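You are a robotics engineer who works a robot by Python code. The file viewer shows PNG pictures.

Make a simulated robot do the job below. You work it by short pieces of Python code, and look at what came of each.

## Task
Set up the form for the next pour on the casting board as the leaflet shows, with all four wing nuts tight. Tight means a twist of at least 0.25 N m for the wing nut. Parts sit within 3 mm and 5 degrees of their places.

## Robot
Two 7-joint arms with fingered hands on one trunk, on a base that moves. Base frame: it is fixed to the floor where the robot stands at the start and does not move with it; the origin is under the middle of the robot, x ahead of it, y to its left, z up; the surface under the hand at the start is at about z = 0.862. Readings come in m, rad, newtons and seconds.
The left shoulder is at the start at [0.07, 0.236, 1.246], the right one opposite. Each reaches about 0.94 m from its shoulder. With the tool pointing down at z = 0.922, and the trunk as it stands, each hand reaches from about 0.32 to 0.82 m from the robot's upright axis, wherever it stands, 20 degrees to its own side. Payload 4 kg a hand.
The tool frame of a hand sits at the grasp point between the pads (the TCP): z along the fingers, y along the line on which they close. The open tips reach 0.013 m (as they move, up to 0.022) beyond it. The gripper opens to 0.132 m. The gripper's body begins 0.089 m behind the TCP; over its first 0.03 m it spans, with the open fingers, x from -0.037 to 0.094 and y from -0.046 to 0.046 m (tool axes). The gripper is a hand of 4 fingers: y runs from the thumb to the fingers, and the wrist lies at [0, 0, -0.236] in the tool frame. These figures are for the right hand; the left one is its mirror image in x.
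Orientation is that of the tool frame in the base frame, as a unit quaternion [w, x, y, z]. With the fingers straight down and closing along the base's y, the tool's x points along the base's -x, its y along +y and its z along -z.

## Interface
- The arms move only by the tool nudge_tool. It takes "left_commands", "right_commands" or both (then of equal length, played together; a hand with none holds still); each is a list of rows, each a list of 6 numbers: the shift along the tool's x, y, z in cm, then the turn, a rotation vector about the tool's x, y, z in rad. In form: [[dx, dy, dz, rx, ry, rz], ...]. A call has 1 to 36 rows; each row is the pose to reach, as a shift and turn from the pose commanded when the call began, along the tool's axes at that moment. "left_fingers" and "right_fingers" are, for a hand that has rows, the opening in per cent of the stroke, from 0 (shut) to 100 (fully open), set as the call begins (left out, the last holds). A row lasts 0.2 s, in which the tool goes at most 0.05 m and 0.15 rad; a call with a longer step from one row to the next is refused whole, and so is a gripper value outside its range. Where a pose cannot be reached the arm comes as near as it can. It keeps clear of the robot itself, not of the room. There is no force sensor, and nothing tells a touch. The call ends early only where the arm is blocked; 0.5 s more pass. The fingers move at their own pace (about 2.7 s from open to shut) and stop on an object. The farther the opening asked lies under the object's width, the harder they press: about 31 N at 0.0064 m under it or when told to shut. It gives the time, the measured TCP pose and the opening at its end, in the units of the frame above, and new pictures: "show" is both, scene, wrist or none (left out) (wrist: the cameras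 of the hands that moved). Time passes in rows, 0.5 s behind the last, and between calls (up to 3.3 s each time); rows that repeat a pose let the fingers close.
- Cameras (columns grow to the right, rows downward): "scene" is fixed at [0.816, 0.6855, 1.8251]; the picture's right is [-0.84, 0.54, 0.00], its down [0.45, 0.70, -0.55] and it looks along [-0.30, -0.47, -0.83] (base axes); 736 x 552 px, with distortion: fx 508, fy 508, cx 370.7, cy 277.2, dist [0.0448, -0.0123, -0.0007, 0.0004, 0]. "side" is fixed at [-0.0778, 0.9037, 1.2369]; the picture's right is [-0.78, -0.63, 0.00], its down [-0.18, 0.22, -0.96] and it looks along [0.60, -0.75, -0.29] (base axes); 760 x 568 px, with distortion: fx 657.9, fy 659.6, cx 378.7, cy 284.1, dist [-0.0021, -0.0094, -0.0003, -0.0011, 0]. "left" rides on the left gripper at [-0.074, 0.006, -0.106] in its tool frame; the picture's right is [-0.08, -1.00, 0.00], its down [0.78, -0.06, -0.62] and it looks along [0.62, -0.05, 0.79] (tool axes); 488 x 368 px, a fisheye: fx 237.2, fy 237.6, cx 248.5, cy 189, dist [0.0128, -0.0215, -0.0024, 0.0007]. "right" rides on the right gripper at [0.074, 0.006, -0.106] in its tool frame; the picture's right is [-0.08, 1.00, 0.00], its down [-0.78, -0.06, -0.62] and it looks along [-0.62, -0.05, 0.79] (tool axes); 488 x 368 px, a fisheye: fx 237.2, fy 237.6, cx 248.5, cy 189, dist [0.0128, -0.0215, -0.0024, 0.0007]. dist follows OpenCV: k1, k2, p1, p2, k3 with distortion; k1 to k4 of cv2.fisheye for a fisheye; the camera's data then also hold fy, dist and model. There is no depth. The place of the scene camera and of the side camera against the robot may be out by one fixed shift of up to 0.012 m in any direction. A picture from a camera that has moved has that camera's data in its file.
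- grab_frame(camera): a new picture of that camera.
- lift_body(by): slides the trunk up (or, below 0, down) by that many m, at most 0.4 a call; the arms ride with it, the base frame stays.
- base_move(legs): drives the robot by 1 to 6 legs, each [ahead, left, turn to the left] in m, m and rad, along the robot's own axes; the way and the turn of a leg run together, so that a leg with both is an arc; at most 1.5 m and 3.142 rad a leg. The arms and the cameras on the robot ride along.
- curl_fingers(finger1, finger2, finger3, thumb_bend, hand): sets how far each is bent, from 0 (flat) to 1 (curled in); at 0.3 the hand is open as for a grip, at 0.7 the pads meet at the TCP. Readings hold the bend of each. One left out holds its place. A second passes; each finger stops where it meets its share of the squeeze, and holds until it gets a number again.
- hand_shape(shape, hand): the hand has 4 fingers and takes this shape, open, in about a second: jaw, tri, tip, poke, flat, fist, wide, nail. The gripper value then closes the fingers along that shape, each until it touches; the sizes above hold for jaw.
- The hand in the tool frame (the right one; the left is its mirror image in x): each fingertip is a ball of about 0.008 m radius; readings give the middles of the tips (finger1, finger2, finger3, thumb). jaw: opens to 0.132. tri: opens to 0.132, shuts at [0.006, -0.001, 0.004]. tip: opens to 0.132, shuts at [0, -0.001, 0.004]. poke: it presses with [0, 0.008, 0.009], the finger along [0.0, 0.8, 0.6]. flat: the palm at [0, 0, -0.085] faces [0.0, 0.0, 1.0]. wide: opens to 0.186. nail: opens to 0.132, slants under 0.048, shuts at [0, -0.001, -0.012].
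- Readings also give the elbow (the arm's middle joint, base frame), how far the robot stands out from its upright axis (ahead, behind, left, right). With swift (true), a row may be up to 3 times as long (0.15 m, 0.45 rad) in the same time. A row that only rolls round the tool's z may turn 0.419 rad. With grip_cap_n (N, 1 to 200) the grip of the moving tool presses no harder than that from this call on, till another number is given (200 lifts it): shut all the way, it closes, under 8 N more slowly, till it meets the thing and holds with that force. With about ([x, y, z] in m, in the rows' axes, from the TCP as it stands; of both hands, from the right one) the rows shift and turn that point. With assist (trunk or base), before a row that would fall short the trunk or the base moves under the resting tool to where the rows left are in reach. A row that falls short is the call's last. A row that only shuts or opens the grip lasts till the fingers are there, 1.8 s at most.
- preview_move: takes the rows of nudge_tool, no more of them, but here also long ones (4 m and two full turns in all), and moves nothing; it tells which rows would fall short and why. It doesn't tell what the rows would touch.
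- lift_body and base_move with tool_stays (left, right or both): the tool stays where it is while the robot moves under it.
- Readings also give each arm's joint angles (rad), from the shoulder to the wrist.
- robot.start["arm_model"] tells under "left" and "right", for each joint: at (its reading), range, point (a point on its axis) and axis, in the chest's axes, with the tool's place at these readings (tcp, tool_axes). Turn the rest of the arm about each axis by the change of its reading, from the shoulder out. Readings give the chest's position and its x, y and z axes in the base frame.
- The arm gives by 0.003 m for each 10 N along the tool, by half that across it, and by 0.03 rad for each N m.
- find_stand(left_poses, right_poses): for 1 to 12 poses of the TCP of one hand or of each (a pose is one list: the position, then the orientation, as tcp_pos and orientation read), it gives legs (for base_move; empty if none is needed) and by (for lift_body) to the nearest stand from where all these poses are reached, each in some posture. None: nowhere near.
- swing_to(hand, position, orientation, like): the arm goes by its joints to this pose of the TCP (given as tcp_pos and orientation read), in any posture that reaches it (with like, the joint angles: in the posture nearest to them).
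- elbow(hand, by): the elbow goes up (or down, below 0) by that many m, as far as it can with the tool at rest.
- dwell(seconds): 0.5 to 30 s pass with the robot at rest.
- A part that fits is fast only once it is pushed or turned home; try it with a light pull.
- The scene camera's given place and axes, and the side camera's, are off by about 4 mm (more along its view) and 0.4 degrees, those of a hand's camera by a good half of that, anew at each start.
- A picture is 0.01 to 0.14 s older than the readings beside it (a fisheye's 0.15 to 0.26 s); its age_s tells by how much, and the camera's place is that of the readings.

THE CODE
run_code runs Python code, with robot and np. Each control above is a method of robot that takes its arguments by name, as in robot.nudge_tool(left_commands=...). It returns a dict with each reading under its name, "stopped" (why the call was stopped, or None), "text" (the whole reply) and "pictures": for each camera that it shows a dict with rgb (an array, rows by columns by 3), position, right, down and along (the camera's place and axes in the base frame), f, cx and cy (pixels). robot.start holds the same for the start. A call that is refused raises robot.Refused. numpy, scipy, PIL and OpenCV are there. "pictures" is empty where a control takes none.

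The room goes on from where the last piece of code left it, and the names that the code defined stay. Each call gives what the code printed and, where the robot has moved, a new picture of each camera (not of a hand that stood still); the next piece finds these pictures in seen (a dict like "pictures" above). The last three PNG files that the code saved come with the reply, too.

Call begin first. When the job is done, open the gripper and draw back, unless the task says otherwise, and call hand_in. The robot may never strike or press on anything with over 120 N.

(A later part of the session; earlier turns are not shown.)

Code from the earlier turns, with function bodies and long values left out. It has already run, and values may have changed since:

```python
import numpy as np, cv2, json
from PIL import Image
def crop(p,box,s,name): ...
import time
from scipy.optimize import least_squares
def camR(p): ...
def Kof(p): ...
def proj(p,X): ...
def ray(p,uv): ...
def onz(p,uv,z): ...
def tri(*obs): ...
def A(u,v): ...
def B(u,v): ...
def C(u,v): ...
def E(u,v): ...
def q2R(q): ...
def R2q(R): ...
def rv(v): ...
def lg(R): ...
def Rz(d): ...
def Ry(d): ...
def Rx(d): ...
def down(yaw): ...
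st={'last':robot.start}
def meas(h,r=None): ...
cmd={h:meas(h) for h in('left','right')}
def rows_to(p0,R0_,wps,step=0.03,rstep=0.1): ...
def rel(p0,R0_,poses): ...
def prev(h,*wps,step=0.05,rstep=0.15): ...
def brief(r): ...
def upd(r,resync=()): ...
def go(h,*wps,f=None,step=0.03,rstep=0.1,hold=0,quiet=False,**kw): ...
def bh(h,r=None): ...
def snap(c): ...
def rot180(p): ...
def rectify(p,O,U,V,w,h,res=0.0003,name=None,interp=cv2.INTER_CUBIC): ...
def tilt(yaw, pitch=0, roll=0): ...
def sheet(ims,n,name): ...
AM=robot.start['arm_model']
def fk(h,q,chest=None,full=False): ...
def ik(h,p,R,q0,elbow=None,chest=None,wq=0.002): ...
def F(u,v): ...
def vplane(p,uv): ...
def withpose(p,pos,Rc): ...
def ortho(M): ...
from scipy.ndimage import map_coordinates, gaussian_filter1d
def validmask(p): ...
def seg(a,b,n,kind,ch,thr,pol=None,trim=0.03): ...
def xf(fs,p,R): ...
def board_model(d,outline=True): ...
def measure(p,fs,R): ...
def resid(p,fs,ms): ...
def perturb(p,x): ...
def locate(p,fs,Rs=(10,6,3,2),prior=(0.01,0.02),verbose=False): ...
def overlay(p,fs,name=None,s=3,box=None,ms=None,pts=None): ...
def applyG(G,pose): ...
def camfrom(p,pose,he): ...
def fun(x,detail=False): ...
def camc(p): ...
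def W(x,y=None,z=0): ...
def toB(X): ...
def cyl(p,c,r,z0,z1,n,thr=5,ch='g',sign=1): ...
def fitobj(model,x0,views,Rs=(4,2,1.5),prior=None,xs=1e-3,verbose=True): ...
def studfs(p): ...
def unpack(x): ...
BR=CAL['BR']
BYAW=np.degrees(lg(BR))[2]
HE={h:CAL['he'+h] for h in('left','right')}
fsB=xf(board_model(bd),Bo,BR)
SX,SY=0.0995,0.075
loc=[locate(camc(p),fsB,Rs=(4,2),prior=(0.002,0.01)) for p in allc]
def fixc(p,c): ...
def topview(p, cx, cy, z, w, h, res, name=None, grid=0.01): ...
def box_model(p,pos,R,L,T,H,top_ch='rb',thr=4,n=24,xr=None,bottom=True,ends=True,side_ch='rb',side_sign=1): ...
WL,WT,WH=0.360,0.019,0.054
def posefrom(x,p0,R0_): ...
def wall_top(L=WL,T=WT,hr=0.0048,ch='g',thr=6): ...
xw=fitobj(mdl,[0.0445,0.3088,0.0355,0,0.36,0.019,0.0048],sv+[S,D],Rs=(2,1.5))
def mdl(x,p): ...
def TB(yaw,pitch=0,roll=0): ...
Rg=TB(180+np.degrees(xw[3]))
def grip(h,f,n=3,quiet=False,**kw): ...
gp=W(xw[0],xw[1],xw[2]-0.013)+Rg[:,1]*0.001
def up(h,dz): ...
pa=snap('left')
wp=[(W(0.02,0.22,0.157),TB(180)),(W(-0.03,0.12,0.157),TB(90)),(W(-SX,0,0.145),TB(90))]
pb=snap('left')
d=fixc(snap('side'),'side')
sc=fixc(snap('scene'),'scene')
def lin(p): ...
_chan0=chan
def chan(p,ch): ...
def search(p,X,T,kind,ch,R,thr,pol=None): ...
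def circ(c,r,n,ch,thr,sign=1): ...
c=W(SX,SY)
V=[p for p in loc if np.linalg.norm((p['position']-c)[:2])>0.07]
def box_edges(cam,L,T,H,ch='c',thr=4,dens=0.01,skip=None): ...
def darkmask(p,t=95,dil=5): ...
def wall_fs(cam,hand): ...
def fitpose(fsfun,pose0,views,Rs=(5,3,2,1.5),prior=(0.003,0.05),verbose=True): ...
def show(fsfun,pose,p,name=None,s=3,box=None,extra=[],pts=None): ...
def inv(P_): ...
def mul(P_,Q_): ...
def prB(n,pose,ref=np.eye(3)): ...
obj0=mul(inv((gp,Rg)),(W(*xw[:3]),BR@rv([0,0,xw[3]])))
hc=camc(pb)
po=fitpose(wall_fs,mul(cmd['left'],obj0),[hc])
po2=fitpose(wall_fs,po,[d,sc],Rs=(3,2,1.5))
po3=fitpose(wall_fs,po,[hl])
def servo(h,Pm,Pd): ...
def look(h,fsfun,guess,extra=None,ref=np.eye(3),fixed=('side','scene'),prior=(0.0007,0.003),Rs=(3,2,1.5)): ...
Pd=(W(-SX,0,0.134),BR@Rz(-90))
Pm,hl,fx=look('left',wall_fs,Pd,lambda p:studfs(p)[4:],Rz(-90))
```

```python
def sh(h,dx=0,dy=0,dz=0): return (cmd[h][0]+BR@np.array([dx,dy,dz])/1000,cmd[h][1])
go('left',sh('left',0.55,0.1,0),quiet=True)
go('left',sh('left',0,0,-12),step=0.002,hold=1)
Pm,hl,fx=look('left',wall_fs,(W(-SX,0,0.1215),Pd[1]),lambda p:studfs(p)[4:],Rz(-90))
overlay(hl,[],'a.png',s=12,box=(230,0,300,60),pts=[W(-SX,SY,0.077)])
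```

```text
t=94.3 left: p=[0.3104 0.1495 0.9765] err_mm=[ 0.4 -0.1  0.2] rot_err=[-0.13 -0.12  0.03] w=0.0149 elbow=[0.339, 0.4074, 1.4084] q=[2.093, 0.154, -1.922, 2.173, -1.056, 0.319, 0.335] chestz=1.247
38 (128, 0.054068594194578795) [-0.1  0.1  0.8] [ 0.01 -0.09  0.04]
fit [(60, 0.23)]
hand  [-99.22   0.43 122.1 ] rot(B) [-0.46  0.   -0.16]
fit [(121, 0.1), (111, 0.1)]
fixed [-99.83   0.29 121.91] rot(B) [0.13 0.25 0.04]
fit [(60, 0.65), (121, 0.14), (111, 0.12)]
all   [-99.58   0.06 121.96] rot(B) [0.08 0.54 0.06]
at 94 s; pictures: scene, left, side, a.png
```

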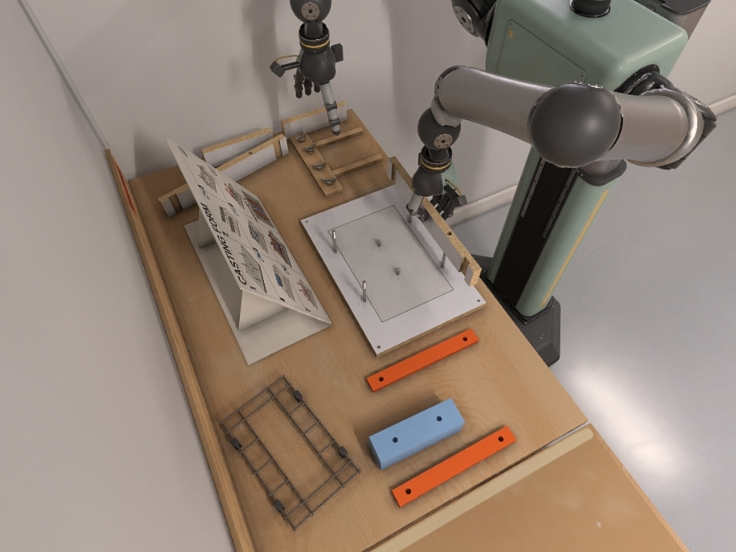

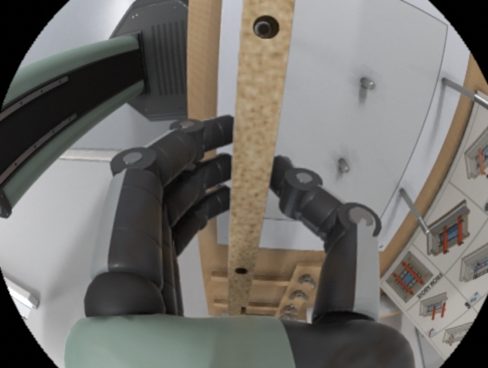

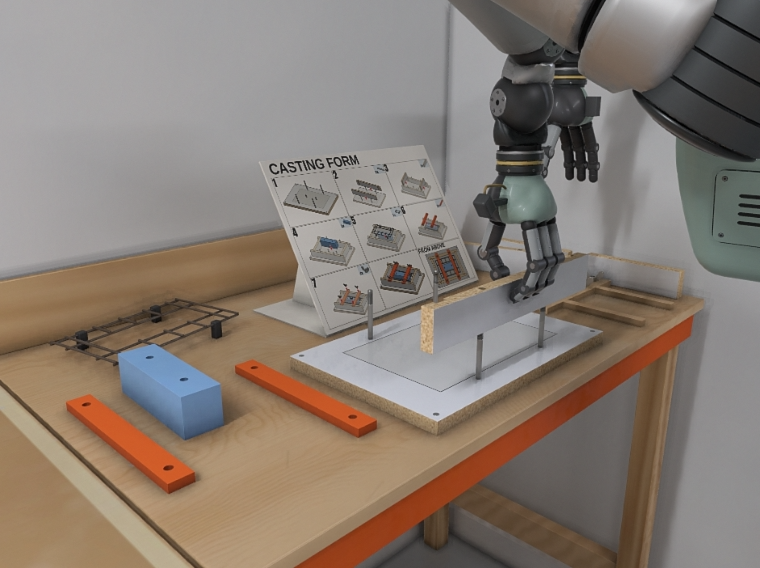

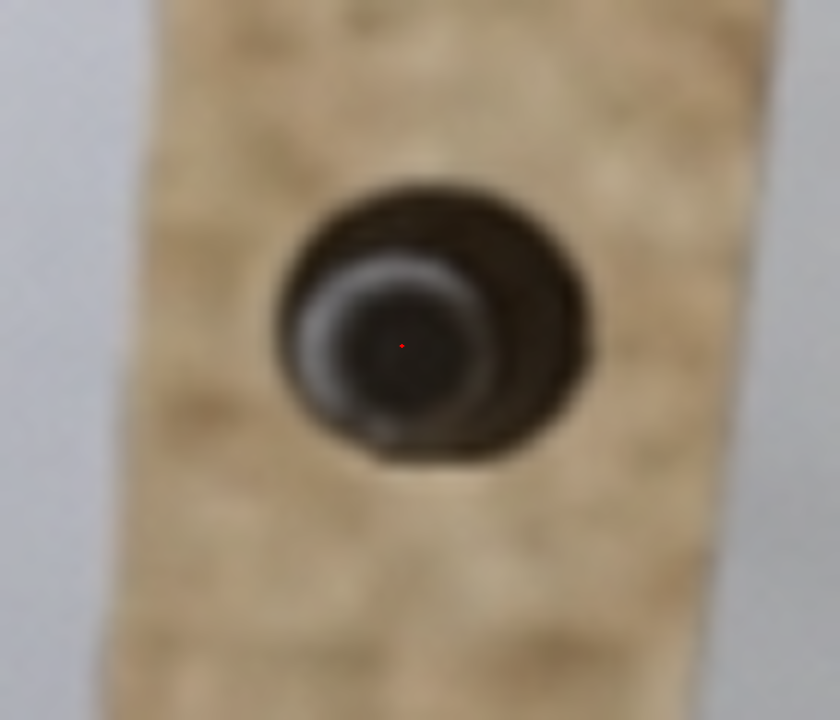

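```python
go('left',sh('left',0,0,-35),step=0.004,hold=1)
Pm,hl,fx=look('left',wall_fs,(W(-SX,0,0.087),Pd[1]),lambda p:studfs(p)[4:],Rz(-90))
if abs(toB(Pm[0])[2]-0.087)<0.0015:
    go('left',sh('left',0,0,-31),step=0.004,hold=1)
    Pm,hl,fx=look('left',wall_fs,(W(-SX,0,0.056),Pd[1]),lambda p:studfs(p)[4:],Rz(-90))
crop(fx[0],(400,270,620,440),6,'b.png')
```

```text
t=96.3 left: p=[0.3107 0.1493 0.9421] err_mm=[ 0.7 -0.3  0.8] rot_err=[-0.13 -0.12  0.03] w=0.0148 elbow=[0.351, 0.4001, 1.3915] q=[2.023, 0.129, -1.972, 2.157, -1.04, 0.234, 0.325] chestz=1.2462
41 (129, 0.05505603319730078) [0.  0.5 2.5] [ 0.06 -0.12  0.07]
fit [(63, 0.2)]
hand  [-98.94   0.9   88.21] rot(B) [-0.88 -0.   -0.16]
fit [(117, 0.11), (119, 0.14)]
fixed [-99.91   0.83  87.8 ] rot(B) [0.11 0.06 0.06]
fit [(59, 0.33), (115, 0.43), (120, 0.17)]
all   [-99.28   0.74  88.62] rot(B) [-0.37  0.5   0.11]
at 96 s; pictures: scene, left, side, b.png
```

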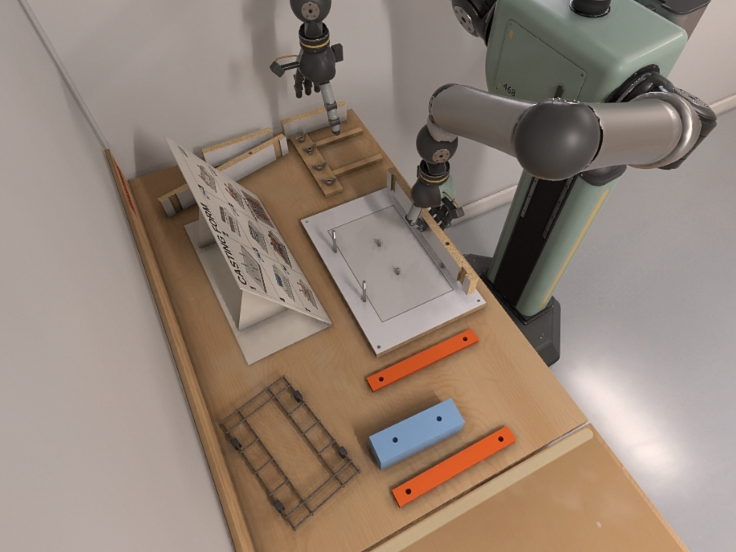

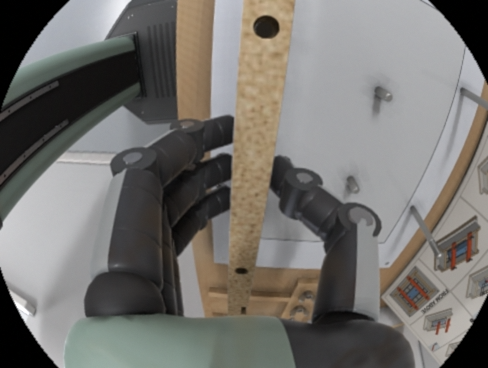

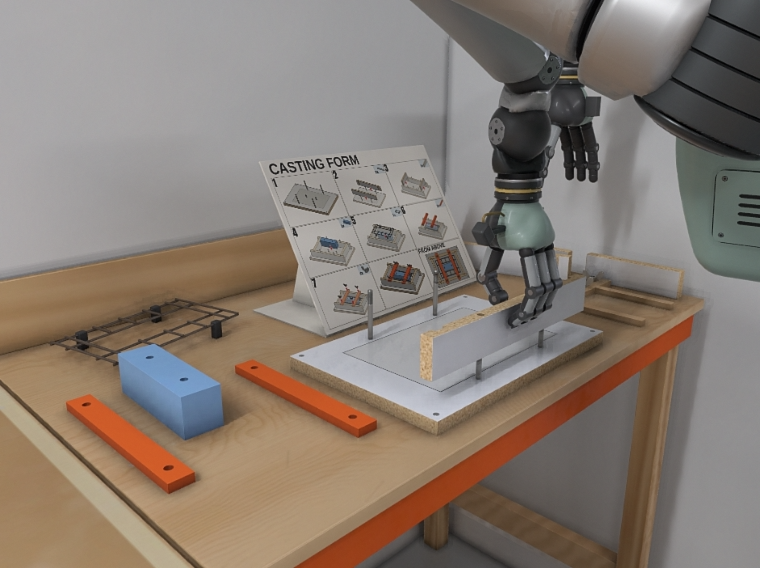

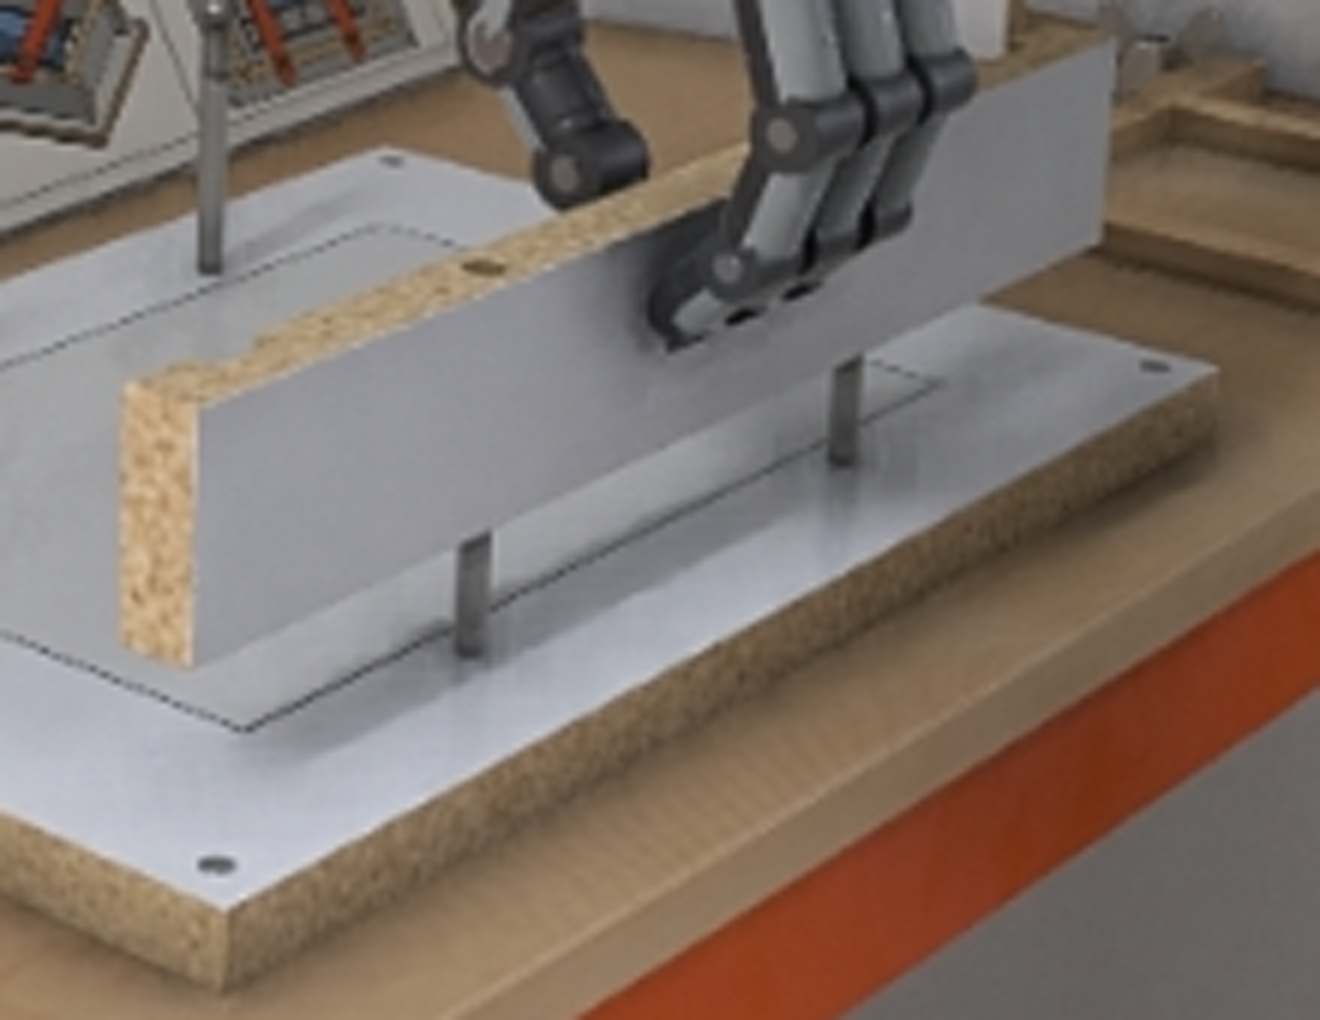

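```python
go('left',sh('left',0,-0.6,-16),step=0.004,hold=1)
Pm,hl,fx=look('left',wall_fs,(W(-SX,0,0.072),Pd[1]),lambda p:studfs(p)[4:],Rz(-90))
go('left',sh('left',0,-0.2,-17.5),step=0.003,hold=1)
Pm,hl,fx=look('left',wall_fs,(W(-SX,0,0.0545),Pd[1]),lambda p:studfs(p)[4:],Rz(-90))
crop(fx[0],(400,270,620,440),6,'b.png')
```

```text
t=97.8 left: p=[0.3097 0.1482 0.924 ] err_mm=[-0.2 -0.8 -1.3] rot_err=[-0.13 -0.12  0.03] w=0.0148 elbow=[0.3528, 0.3953, 1.3806] q=[1.998, 0.108, -2.004, 2.147, -1.018, 0.199, 0.323] chestz=1.2457
44 (121, 0.048330226312912214) [-0.3 -0.5  0.1] [ 0.02 -0.09  0.05]
fit [(52, 0.22)]
hand  [-99.48  -0.62  70.27] rot(B) [0.25 0.15 0.04]
fit [(121, 0.17), (112, 0.17)]
fixed [-100.3    -0.99   71.34] rot(B) [0.1  0.03 0.08]
fit [(49, 0.37), (121, 0.28), (112, 0.24)]
all   [-99.71  -0.96  71.35] rot(B) [0.16 0.78 0.11]
t=99.3 left: p=[0.312  0.1484 0.9092] err_mm=[ 2.1 -0.4  1.4] rot_err=[-0.13 -0.12  0.03] w=0.0149 elbow=[0.36, 0.3921, 1.3676] q=[1.963, 0.094, -2.03, 2.128, -1.011, 0.162, 0.311] chestz=1.2458
47 (109, 0.04436203872506359) [ 0.  -0.6  1.6] [ 0.07 -0.17  0.06]
fit [(45, 0.19)]
hand  [-99.     0.99  54.43] rot(B) [-1.16  0.23 -0.03]
fit [(105, 0.2), (97, 0.17)]
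fixed [-98.94  -0.79  54.56] rot(B) [-0.09  0.65 -0.  ]
fit [(42, 0.31), (106, 0.22), (96, 0.18)]
all   [-98.99  -0.13  54.53] rot(B) [-0.04  0.66  0.04]
at 99 s; pictures: scene, left, side, b.png
```

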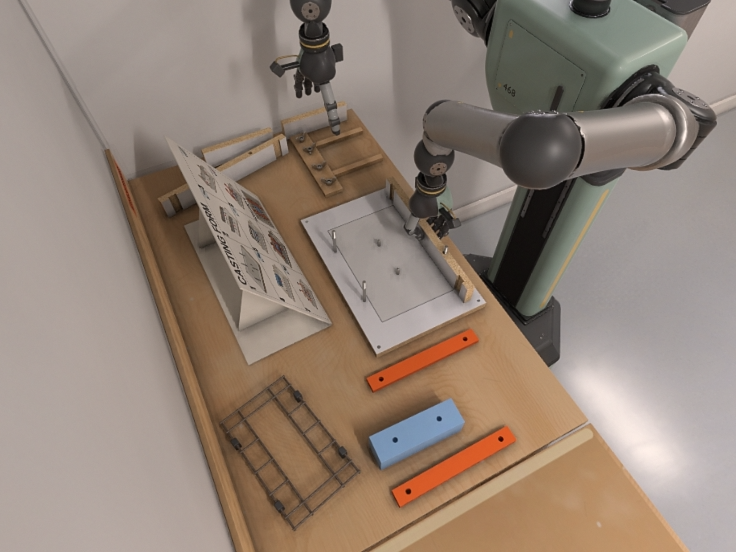

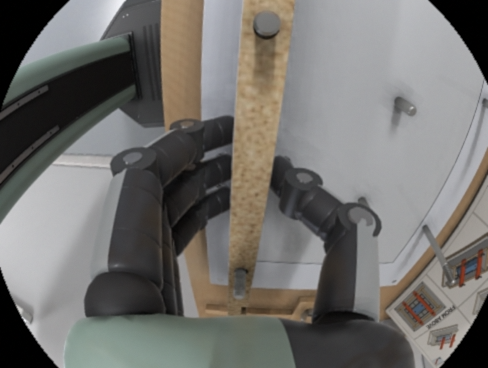

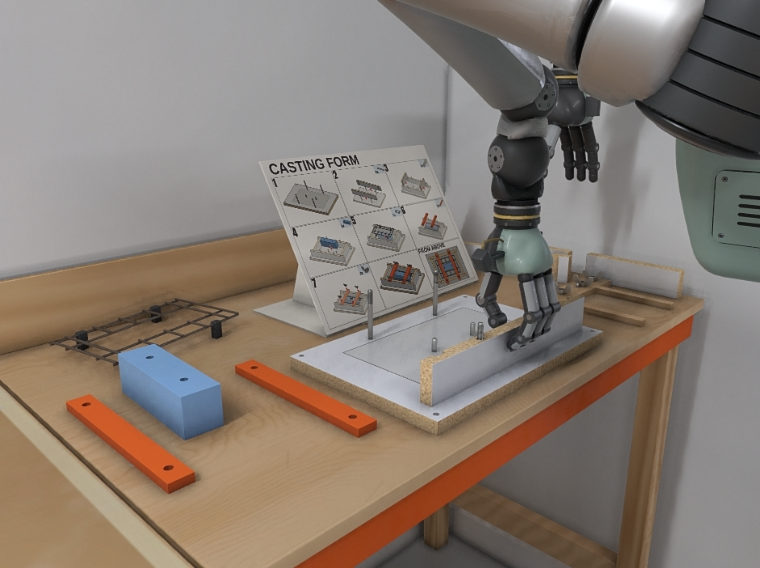

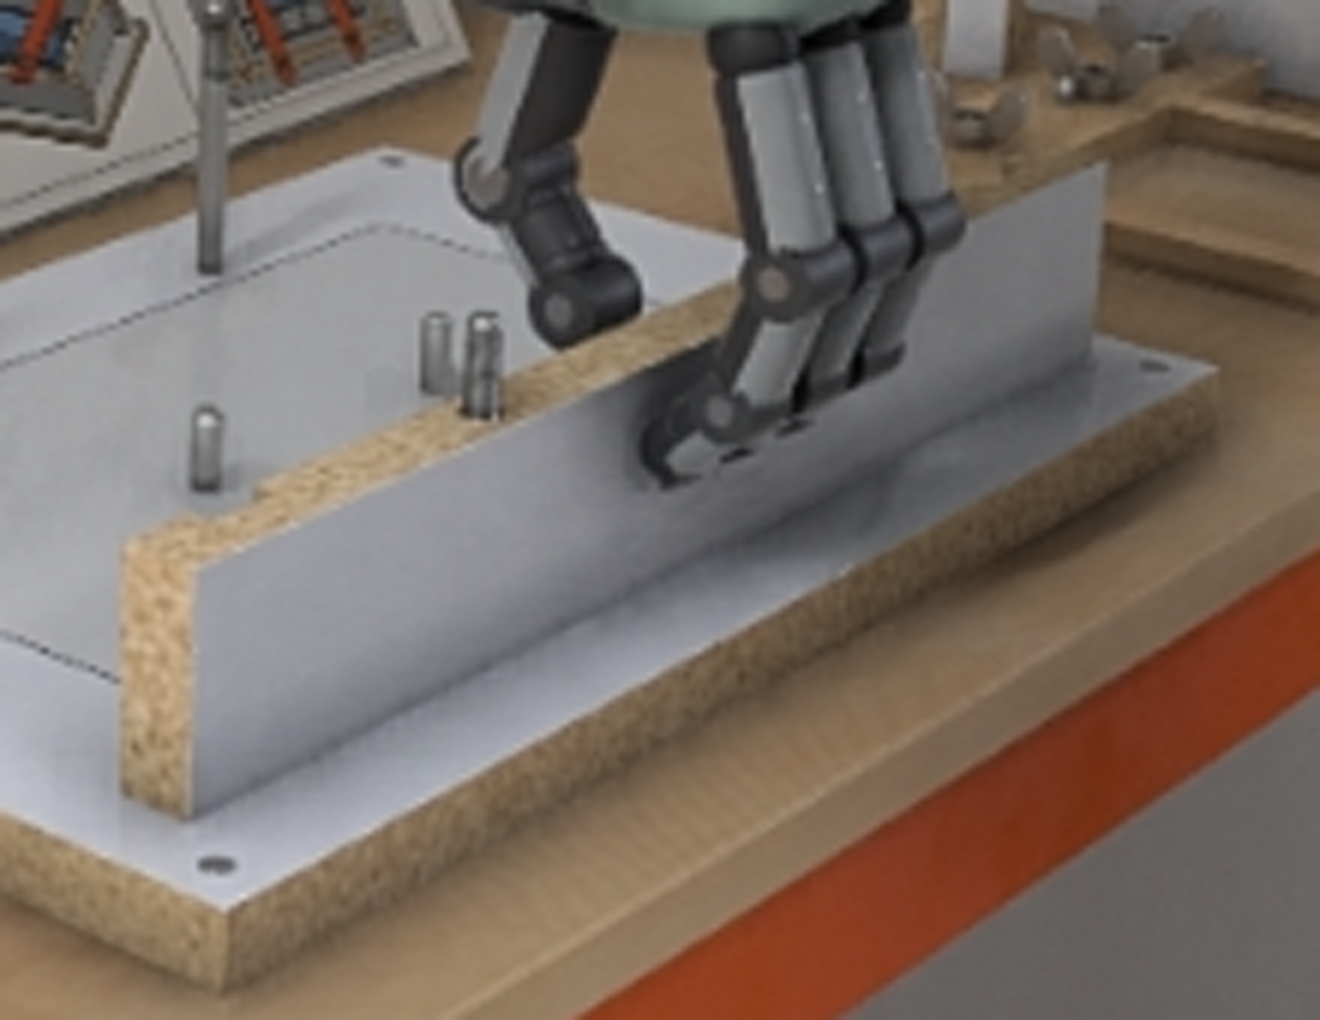

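```python
grip('left',33,n=4)
go('left',sh('left',0,0,110),step=0.02,quiet=True)
go('left',(W(0.0,0.15,0.17),TB(90)),quiet=True)
Pw=fitpose(wall_fs,(W(-SX,0,0.0545),Pd[1]),[fixc(snap(c),c) for c in('side','scene')],Rs=(2,1.5)); prB('near wall',Pw,Rz(-90))
WALLY=-0.565
def chest_at(X,Y,hd,z=1.246):
    c=W(X,Y,0); c[2]=z; return c,Rz(hd+BYAW)
def sweep(h,p,R,chest,q0):
    # family of solutions over j3
    rg=np.array(AM[h]['range']); out=[]; q=np.array(q0,float)
    for j3 in (-1.7,-1.9,-2.1,-2.3,-2.5):
        idx=[0,1,3,4,5,6]
        def f(x):
            qq=np.insert(x,2,j3); pp,RR=fk(h,qq,chest); return np.r_[pp-p,0.3*lg(R.T@RR)]
        s=least_squares(f,np.clip(q[idx],rg[idx,0]+.01,rg[idx,1]-.01),bounds=(rg[idx,0],rg[idx,1]),max_nfev=30)
        if s.cost<1e-7:
            q=np.insert(s.x,2,j3); pts=toB(fk(h,q,chest,True)[2]); out.append((q.copy(),pts))
    return out
tg={'wallR':(0.245,-0.43,0.022),'end1':(-0.04,-0.507,0.022),'end2':(0.184,-0.497,0.022),'end1up':(-0.04,-0.49,0.13)}
t0=time.time()
for X,Y,hd in [(-0.42,0.05,0),(-0.42,0.15,0),(-0.42,0.1,-20),(-0.42,0.0,-20),(-0.42,0.0,-40)]:
    print('stand',X,Y,hd)
    for n,t in tg.items():
        o=sweep('right',W(*t),TB(90),chest_at(X,Y,hd),[2.2,0.6,-2,1.7,-1.2,0.4,-0.5])
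        print('  ',n,[(round(q[2],1),round(q[4],2),round(q[3],2),round(pts[3][1]-WALLY,3)) for q,pts in o])
print(time.time()-t0)
```

```text
w 0.0437 [[-0.0228, 0.0294, 0.004], [0.0003, 0.0303, 0.0053], [0.0233, 0.0291, 0.0043], [-0.0001, -0.032, 0.0034]] [0.57, 0.57, 0.57, 0.57]
fit [(136, 0.17), (67, 0.22)]
near wall [-99.19  -0.78  54.3 ] rot(B) [-0.    0.41  0.03]
stand -0.42 0.05 0
   wallR [(np.float64(-2.5), np.float64(-1.07), np.float64(0.61), np.float64(0.232))]
   end1 [(np.float64(-1.7), np.float64(-1.44), np.float64(1.76), np.float64(0.032)), (np.float64(-1.9), np.float64(-1.44), np.float64(1.76), np.float64(0.032)), (np.float64(-2.1), np.float64(-1.44), np.float64(1.76), np.float64(0.032)), (np.float64(-2.3), np.float64(-1.43), np.float64(1.76), np.float64(0.032)), (np.float64(-2.5), np.float64(-1.43), np.float64(1.76), np.float64(0.032))]
   end2 [(np.float64(-1.7), np.float64(-1.46), np.float64(0.59), np.float64(0.159)), (np.float64(-1.9), np.float64(-1.39), np.float64(0.67), np.float64(0.156)), (np.float64(-2.1), np.float64(-1.3), np.float64(0.74), np.float64(0.155)), (np.float64(-2.3), np.float64(-1.19), np.float64(0.82), np.float64(0.155)), (np.float64(-2.5), np.float64(-1.05), np.float64(0.9), np.float64(0.158))]
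   end1up []
stand -0.42 0.15 0
   wallR []
   end1 [(np.float64(-1.7), np.float64(-1.44), np.float64(1.39), np.float64(0.133)), (np.float64(-1.9), np.float64(-1.43), np.float64(1.39), np.float64(0.133)), (np.float64(-2.1), np.float64(-1.42), np.float64(1.39), np.float64(0.133)), (np.float64(-2.3), np.float64(-1.41), np.float64(1.4), np.float64(0.133)), (np.float64(-2.5), np.float64(-1.39), np.float64(1.4), np.float64(0.133))]
   end2 []
   end1up []
stand -0.42 0.1 -20
   wallR []
   end1 [(np.float64(-1.7), np.float64(-1.44), np.float64(1.31), np.float64(0.093)), (np.float64(-1.9), np.float64(-1.35), np.float64(1.34), np.float64(0.094)), (np.float64(-2.1), np.float64(-1.26), np.float64(1.37), np.float64(0.097)), (np.float64(-2.3), np.float64(-1.14), np.float64(1.4), np.float64(0.103)), (np.float64(-2.5), np.float64(-1.01), np.float64(1.43), np.float64(0.112))]
   end2 []
   end1up [(np.float64(-2.1), np.float64(-1.45), np.float64(1.44), np.float64(0.103)), (np.float64(-2.3), np.float64(-1.33), np.float64(1.48), np.float64(0.111)), (np.float64(-2.5), np.float64(-1.19), np.float64(1.51), np.float64(0.123))]
stand -0.42 0.0 -20
   wallR []
   end1 [(np.float64(-1.7), np.float64(-1.44), np.float64(1.63), np.float64(-0.005)), (np.float64(-1.9), np.float64(-1.34), np.float64(1.65), np.float64(-0.003)), (np.float64(-2.1), np.float64(-1.23), np.float64(1.67), np.float64(0.001)), (np.float64(-2.3), np.float64(-1.11), np.float64(1.7), np.float64(0.01)), (np.float64(-2.5), np.float64(-0.96), np.float64(1.72), np.float64(0.024))]
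   end2 []
   end1up [(np.float64(-2.1), np.float64(-1.39), np.float64(1.75), np.float64(0.01)), (np.float64(-2.3), np.float64(-1.25), np.float64(1.77), np.float64(0.022)), (np.float64(-2.5), np.float64(-1.09), np.float64(1.8), np.float64(0.04))]
stand -0.42 0.0 -40
   wallR []
   end1 [(np.float64(-1.7), np.float64(-1.45), np.float64(1.18), np.float64(0.056)), (np.float64(-1.9), np.float64(-1.32), np.float64(1.23), np.float64(0.058)), (np.float64(-2.1), np.float64(-1.17), np.float64(1.28), np.float64(0.066)), (np.float64(-2.3), np.float64(-0.99), np.float64(1.33), np.float64(0.079)), (np.float64(-2.5), np.float64(-0.77), np.float64(1.38), np.float64(0.099))]
   end2 []
   end1up [(np.float64(-1.9), np.float64(-1.42), np.float64(1.32), np.float64(0.067)), (np.float64(-2.1), np.float64(-1.25), np.float64(1.37), np.float64(0.08)), (np.float64(-2.3), np.float64(-1.05), np.float64(1.43), np.float64(0.098)), (np.float64(-2.5), np.float64(-0.8), np.float64(1.48), np.float64(0.123))]
8.657870531082153
at 105 s; pictures: scene, left, side
```

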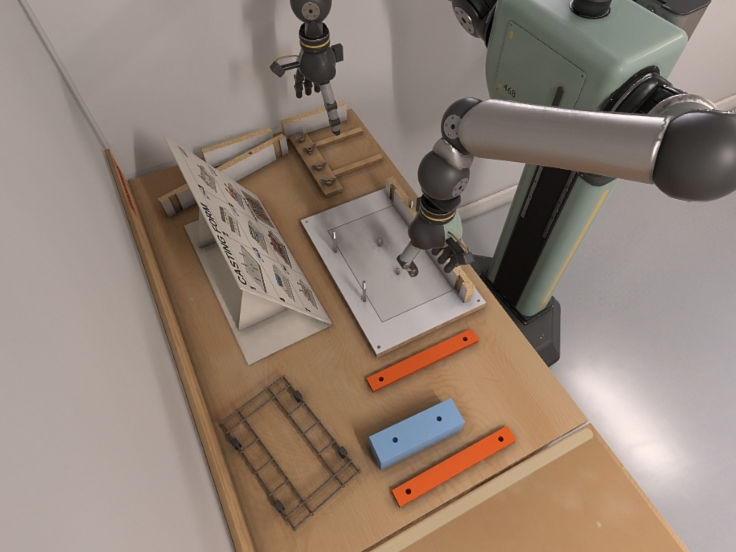

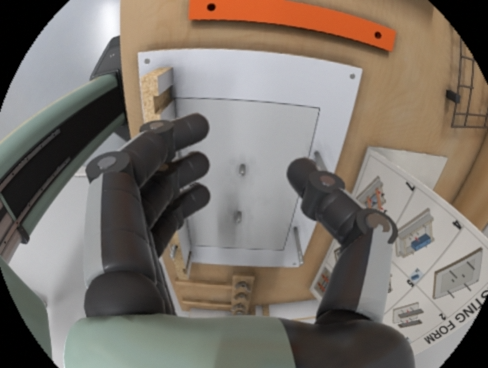

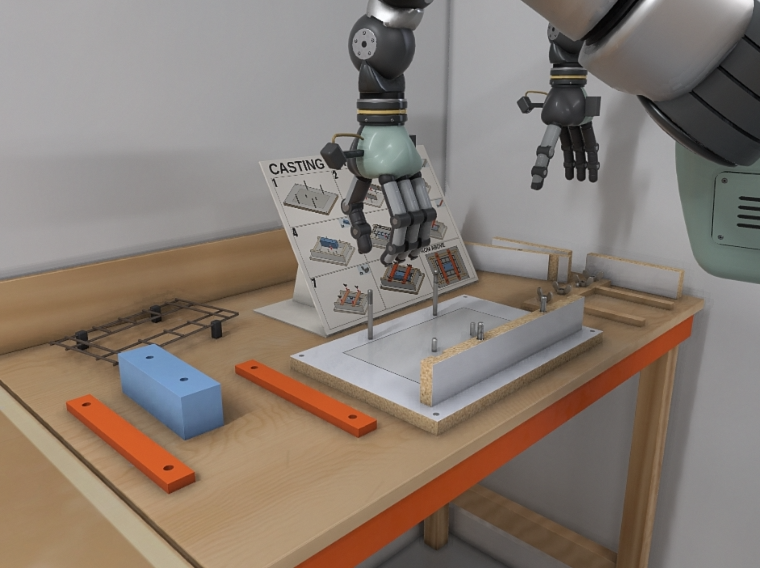

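```python
_AX={h:np.array([np.array(a)/np.linalg.norm(a) for a in AM[h]['axis']]) for h in AM}
_PT={h:np.array(AM[h]['point']) for h in AM}; _AT={h:np.array(AM[h]['at']) for h in AM}; _RG={h:np.array(AM[h]['range']) for h in AM}
_KX={h:np.array([[[0,-a[2],a[1]],[a[2],0,-a[0]],[-a[1],a[0],0]] for a in _AX[h]]) for h in AM}; _K2={h:_KX[h]@_KX[h] for h in AM}
_TA={h:ortho(np.array(AM[h]['tool_axes']).T) for h in AM}; _TC={h:np.array(AM[h]['tcp']) for h in AM}; I3=np.eye(3)
def fkf(h,q,chest):
    d=q-_AT[h]; Rs=I3+np.sin(d)[:,None,None]*_KX[h]+(1-np.cos(d))[:,None,None]*_K2[h]
    t,R=chest; pts=np.empty((7,3)); ax=np.empty((7,3))
    for i in range(7):
        c=_PT[h][i]; pts[i]=R@c+t; ax[i]=R@_AX[h][i]; R=R@Rs[i]; t=pts[i]-R@c
    return R@_TC[h]+t,R@_TA[h],pts,ax
def ikf(h,p,R,chest,q0,fix=None,it=40):
    q=np.array(q0,float); rg=_RG[h]
    if fix: q[fix[0]]=fix[1]
    for k in range(it):
        pp,RR,pts,ax=fkf(h,q,chest); E_=R@RR.T
        e=np.r_[p-pp,0.15*np.array([E_[2,1]-E_[1,2],E_[0,2]-E_[2,0],E_[1,0]-E_[0,1]])]
        if np.abs(e).max()<1e-4: return q,pts,np.trace(E_)>2.9
        J=np.vstack([np.cross(ax,pp-pts).T,0.3*ax.T])
        if fix: J[:,fix[0]]=0
        dq=J.T@np.linalg.solve(J@J.T+2e-5*np.eye(6),e); dq*=min(1,0.4/np.abs(dq).max())
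        q=np.clip(q+dq,rg[:,0],rg[:,1])
    return q,pts,False
def family(h,p,R,chest,j3s=(-1.8,-2.0,-2.2,-2.4),q=None):
    out=[]; q=np.array([2.1,0.6,-2,1.5,-1.1,0.4,0.0]) if q is None else q
    for j3 in j3s:
        qq,pts,ok=ikf(h,p,R,chest,q,(2,j3))
        if ok:
            q=qq; rg=_RG[h]; m=np.minimum(qq-rg[:,0],rg[:,1]-qq)[:6].min(); out.append((qq,toB(pts),m))
    return out
import itertools
t0=time.time(); res={}
for n,t in {'wallR':(0.245,-0.43),'end1':(-0.04,-0.507),'end2':(0.184,-0.497)}.items():
    L=[]
    for X,Y,hd,z in itertools.product((-0.40,-0.46),(-0.1,-0.03,0.05,0.12,0.2),(15,0,-15,-35),(1.2,1.32,1.42)):
        ch=chest_at(X,Y,hd,z); sc_=[]
        for zz in (0.022,0.10):
            o=[x for x in family('right',W(*t,zz),TB(90),ch) if x[2]>0.08 and x[0][3]>0.6]
            if not o: break
            sc_.append((min(x[1][3][1] for x in o)-WALLY,max(x[2] for x in o),len(o),o[-1][0][3]))
        else: L.append((min(a[0] for a in sc_),min(a[1] for a in sc_),min(a[2] for a in sc_),sc_[0][3],X,Y,hd,z))
    L.sort(reverse=True); res[n]=L; print(n)
    for l in L[:10]: print('  ',np.round(l,3))
print(time.time()-t0)
```

```text
wallR
   [ 0.235  0.167  3.     0.76  -0.4    0.12  15.     1.32 ]
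   [ 0.2    0.166  1.     0.687 -0.4    0.05   0.     1.32 ]
   [ 0.199  0.082  1.     0.815 -0.4    0.05   0.     1.2  ]
   [ 0.168  0.366  4.     0.841 -0.4    0.05  15.     1.42 ]
   [ 0.151  0.181  3.     1.045 -0.4    0.05  15.     1.32 ]
   [ 0.142  0.212  3.     0.871 -0.46  -0.03  15.     1.32 ]
   [ 0.14   0.166  1.     0.65  -0.4   -0.03   0.     1.42 ]
   [ 0.121  0.166  1.     1.07  -0.4   -0.03   0.     1.2  ]
   [ 0.118  0.262  3.     0.953 -0.4   -0.03   0.     1.32 ]
   [ 0.103  0.366  3.     0.769 -0.46  -0.1   15.     1.42 ]
end1
   [  0.225   0.201   2.      0.753  -0.46    0.2   -15.      1.32 ]
   [ 0.216  0.467  4.     0.948 -0.46   0.2   15.     1.42 ]
   [  0.214   0.117   1.      0.732  -0.46    0.12  -35.      1.2  ]
   [ 0.208  0.366  4.     0.826 -0.46   0.2    0.     1.42 ]
   [ 0.207  0.593  3.     1.113 -0.4    0.2   15.     1.42 ]
   [ 0.198  0.166  2.     1.006 -0.46   0.2    0.     1.32 ]
   [  0.198   0.366   4.      0.849  -0.4     0.2   -15.      1.42 ]
   [  0.189   0.201   3.      1.062  -0.4     0.2   -15.      1.32 ]
   [ 0.187  0.368  4.     1.056 -0.4    0.2    0.     1.42 ]
   [  0.167   0.366   2.      0.741  -0.4     0.12  -35.      1.42 ]
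end2
   [ 0.209  0.166  1.     0.617 -0.4    0.12  15.     1.42 ]
   [ 0.192  0.166  2.     0.824 -0.4    0.12  15.     1.32 ]
   [ 0.162  0.167  3.     0.784 -0.46   0.05  15.     1.32 ]
   [ 0.148  0.166  1.     0.648 -0.4    0.05   0.     1.42 ]
   [ 0.128  0.221  3.     0.923 -0.4    0.05   0.     1.32 ]
   [ 0.119  0.366  4.     0.967 -0.4    0.05  15.     1.42 ]
   [ 0.116  0.222  2.     0.759 -0.46  -0.03   0.     1.32 ]
   [ 0.115  0.109  1.     0.88  -0.46  -0.03   0.     1.2  ]
   [  0.112   0.251   2.      0.765  -0.4    -0.03  -15.      1.32 ]
   [  0.111   0.166   1.      0.92   -0.4    -0.03  -15.      1.2  ]
19.45822286605835
at 105 s; pictures: none, as the robot has not moved
```

```python
p=snap('left'); pt_=withpose(p,*HE['left'])
def onx(p,uv,x):
    r=ray(p,uv); return p['position']+r*(x-p['position'][0])/r[0]
print('finger PIP',onx(pt_,(107,163),-0.033),'outer',onx(pt_,(87,168),-0.033),'DIP',onx(pt_,(156,124),-0.032),'tip',onx(pt_,(195,128),-0.023))
print('thumb PIP',onx(pt_,(378,222),-0.011),'outer',onx(pt_,(398,228),-0.011),'DIP',onx(pt_,(327,179),-0.010),'tip',onx(pt_,(302,173),0))
d=fixc(snap('side'),'side')
pc,Rc=cmd['left']; v=pc-d['position']; v[2]=0; v/=np.linalg.norm(v); u=np.array([v[1],-v[0],0])
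im=rectify(d,pc+[0,0,0.14],u,[0,0,-1],0.24,0.36,0.0003)
for k in range(-10,11): cv2.line(im,(400+int(k*0.01/0.0003),0),(400+int(k*0.01/0.0003),1200),(255,0,0) if k%5==0 else (255,200,0),1)
Image.fromarray(im).save('a.png'); print(Rc.T@u)
crop(p,(60,90,420,330),3.5,'b.png')
```

```text
finger PIP [-0.033   0.0496 -0.0468] outer [-0.033   0.0564 -0.0502] DIP [-0.032   0.0431 -0.0123] tip [-0.023   0.0284  0.0042]
thumb PIP [-0.011  -0.0552 -0.0456] outer [-0.011  -0.0648 -0.0492] DIP [-0.01   -0.0393 -0.0153] tip [ 0.     -0.0319  0.0034]
[ 0.6982  0.7159 -0.    ]
at 105 s; pictures: a.png, b.png
```

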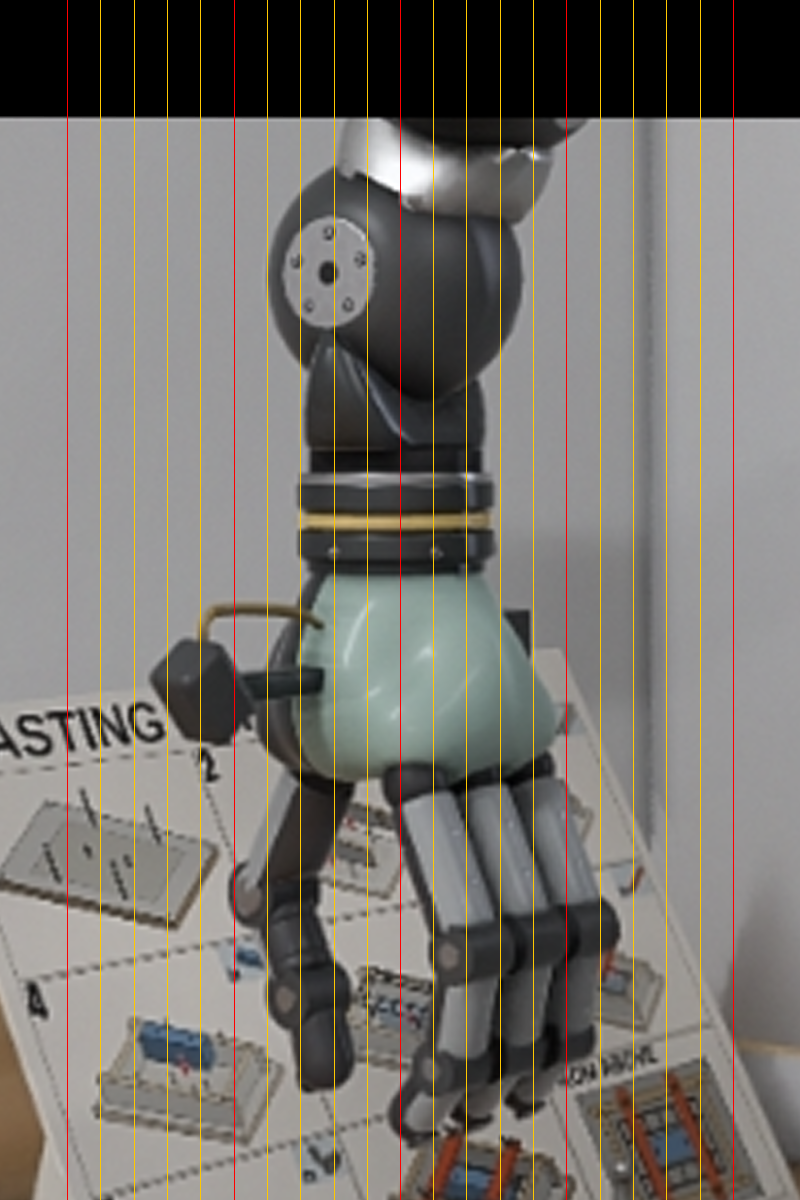

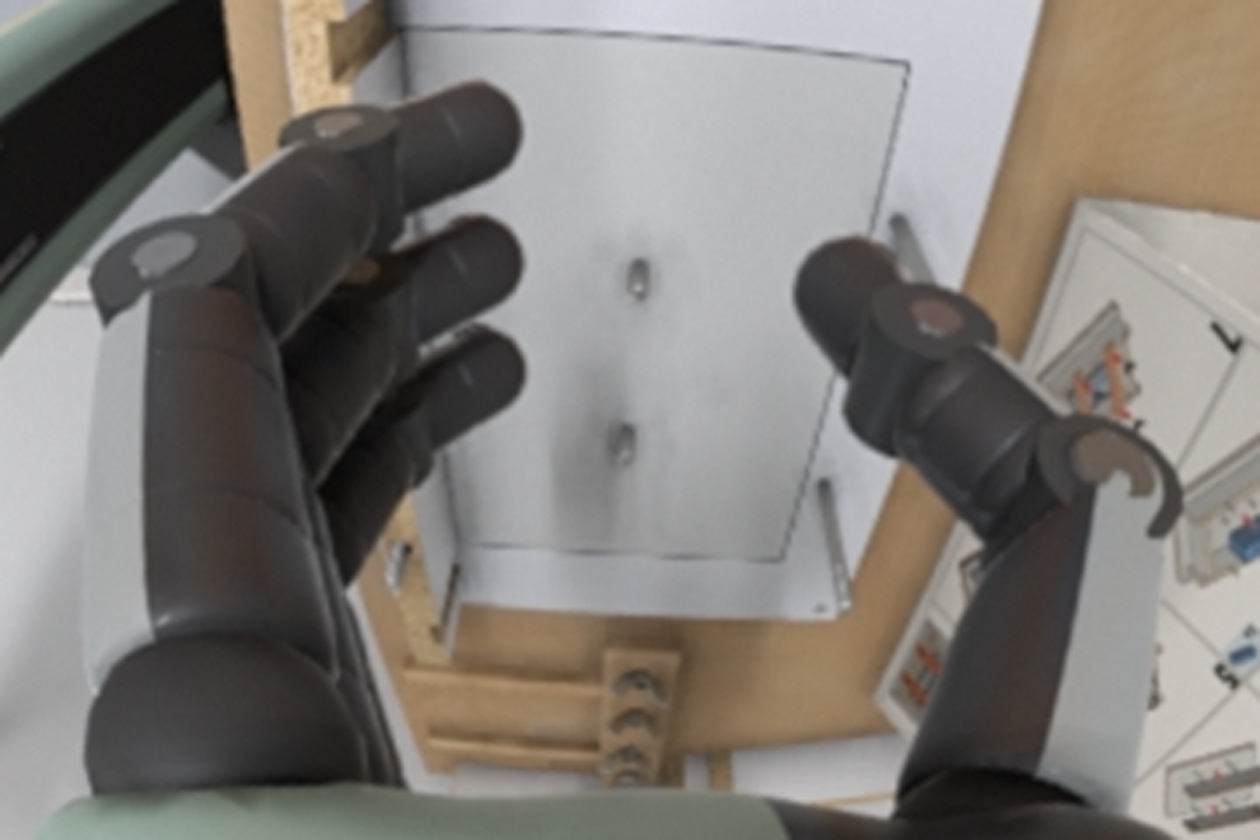

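```python
def basepose():
    x,y,hd=st['last']['robot x, y, heading']; return np.array([x,y]),hd
def drive(X,Y,hdB):
    b,hd=basepose(); t=W(X,Y,0)[:2]; dlt=t-b; th=np.radians(hdB+BYAW)-hd
    c,s=np.cos(hd),np.sin(hd); loc_=[c*dlt[0]+s*dlt[1],-s*dlt[0]+c*dlt[1]]
    legs=[[float(loc_[0]),float(loc_[1]),0.0]]
    if abs(th)>0.01: legs.append([0.0,0.0,float(th)])
    r=upd(robot.base_move(legs=legs),('left','right'))
    b,hd=basepose(); print('base B',toB(np.r_[b,0])[:2],np.degrees(hd)-BYAW,r['stopped']); return r
def lift(z):
    dz=z-st['last']['chest position'][2]; old={h:cmd[h] for h in cmd}
    r=upd(robot.lift_body(by=float(dz)),('left','right')); print('chest',r['chest position'],r['stopped']); return r
lift(1.335)
r=drive(-0.405,0.10,15); brief(r)
print(toB(np.array(r['right_elbow'])),toB(cmd['right'][0]),toB(cmd['left'][0]))
```

```text
chest [-0.0346, 0.1499, 1.3355] None
base B [-0.4024  0.1001] 14.551411114103695 None
t=109.7 stopped=None
 left: p=[0.4569 0.4909 1.1282] err_mm=[0. 0. 0.] rot_err=[0. 0. 0.] w=0.0437 elbow=[0.2773, 0.7083, 1.5251] q=[2.265, 0.515, -2.108, 2.044, -1.152, 0.456, -0.206]
 right: p=[0.5014 0.0411 1.1714] err_mm=[0. 0. 0.] rot_err=[0. 0. 0.] w=0.132 elbow=[0.295, -0.1627, 1.5466] q=[2.691, 0.829, -2.541, 2.138, -1.192, 0.548, -1.995]
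 base=[0.0202, 0.279, 0.156] out=[0.539, 0.288, 0.46, 0.563] chest=[0.0252, 0.2811, 1.3358]
[-0.0858 -0.3126  0.6777] [ 0.0997 -0.0896  0.3025] [0.0114 0.3537 0.2593]
at 110 s; pictures: scene, right, left, side
```

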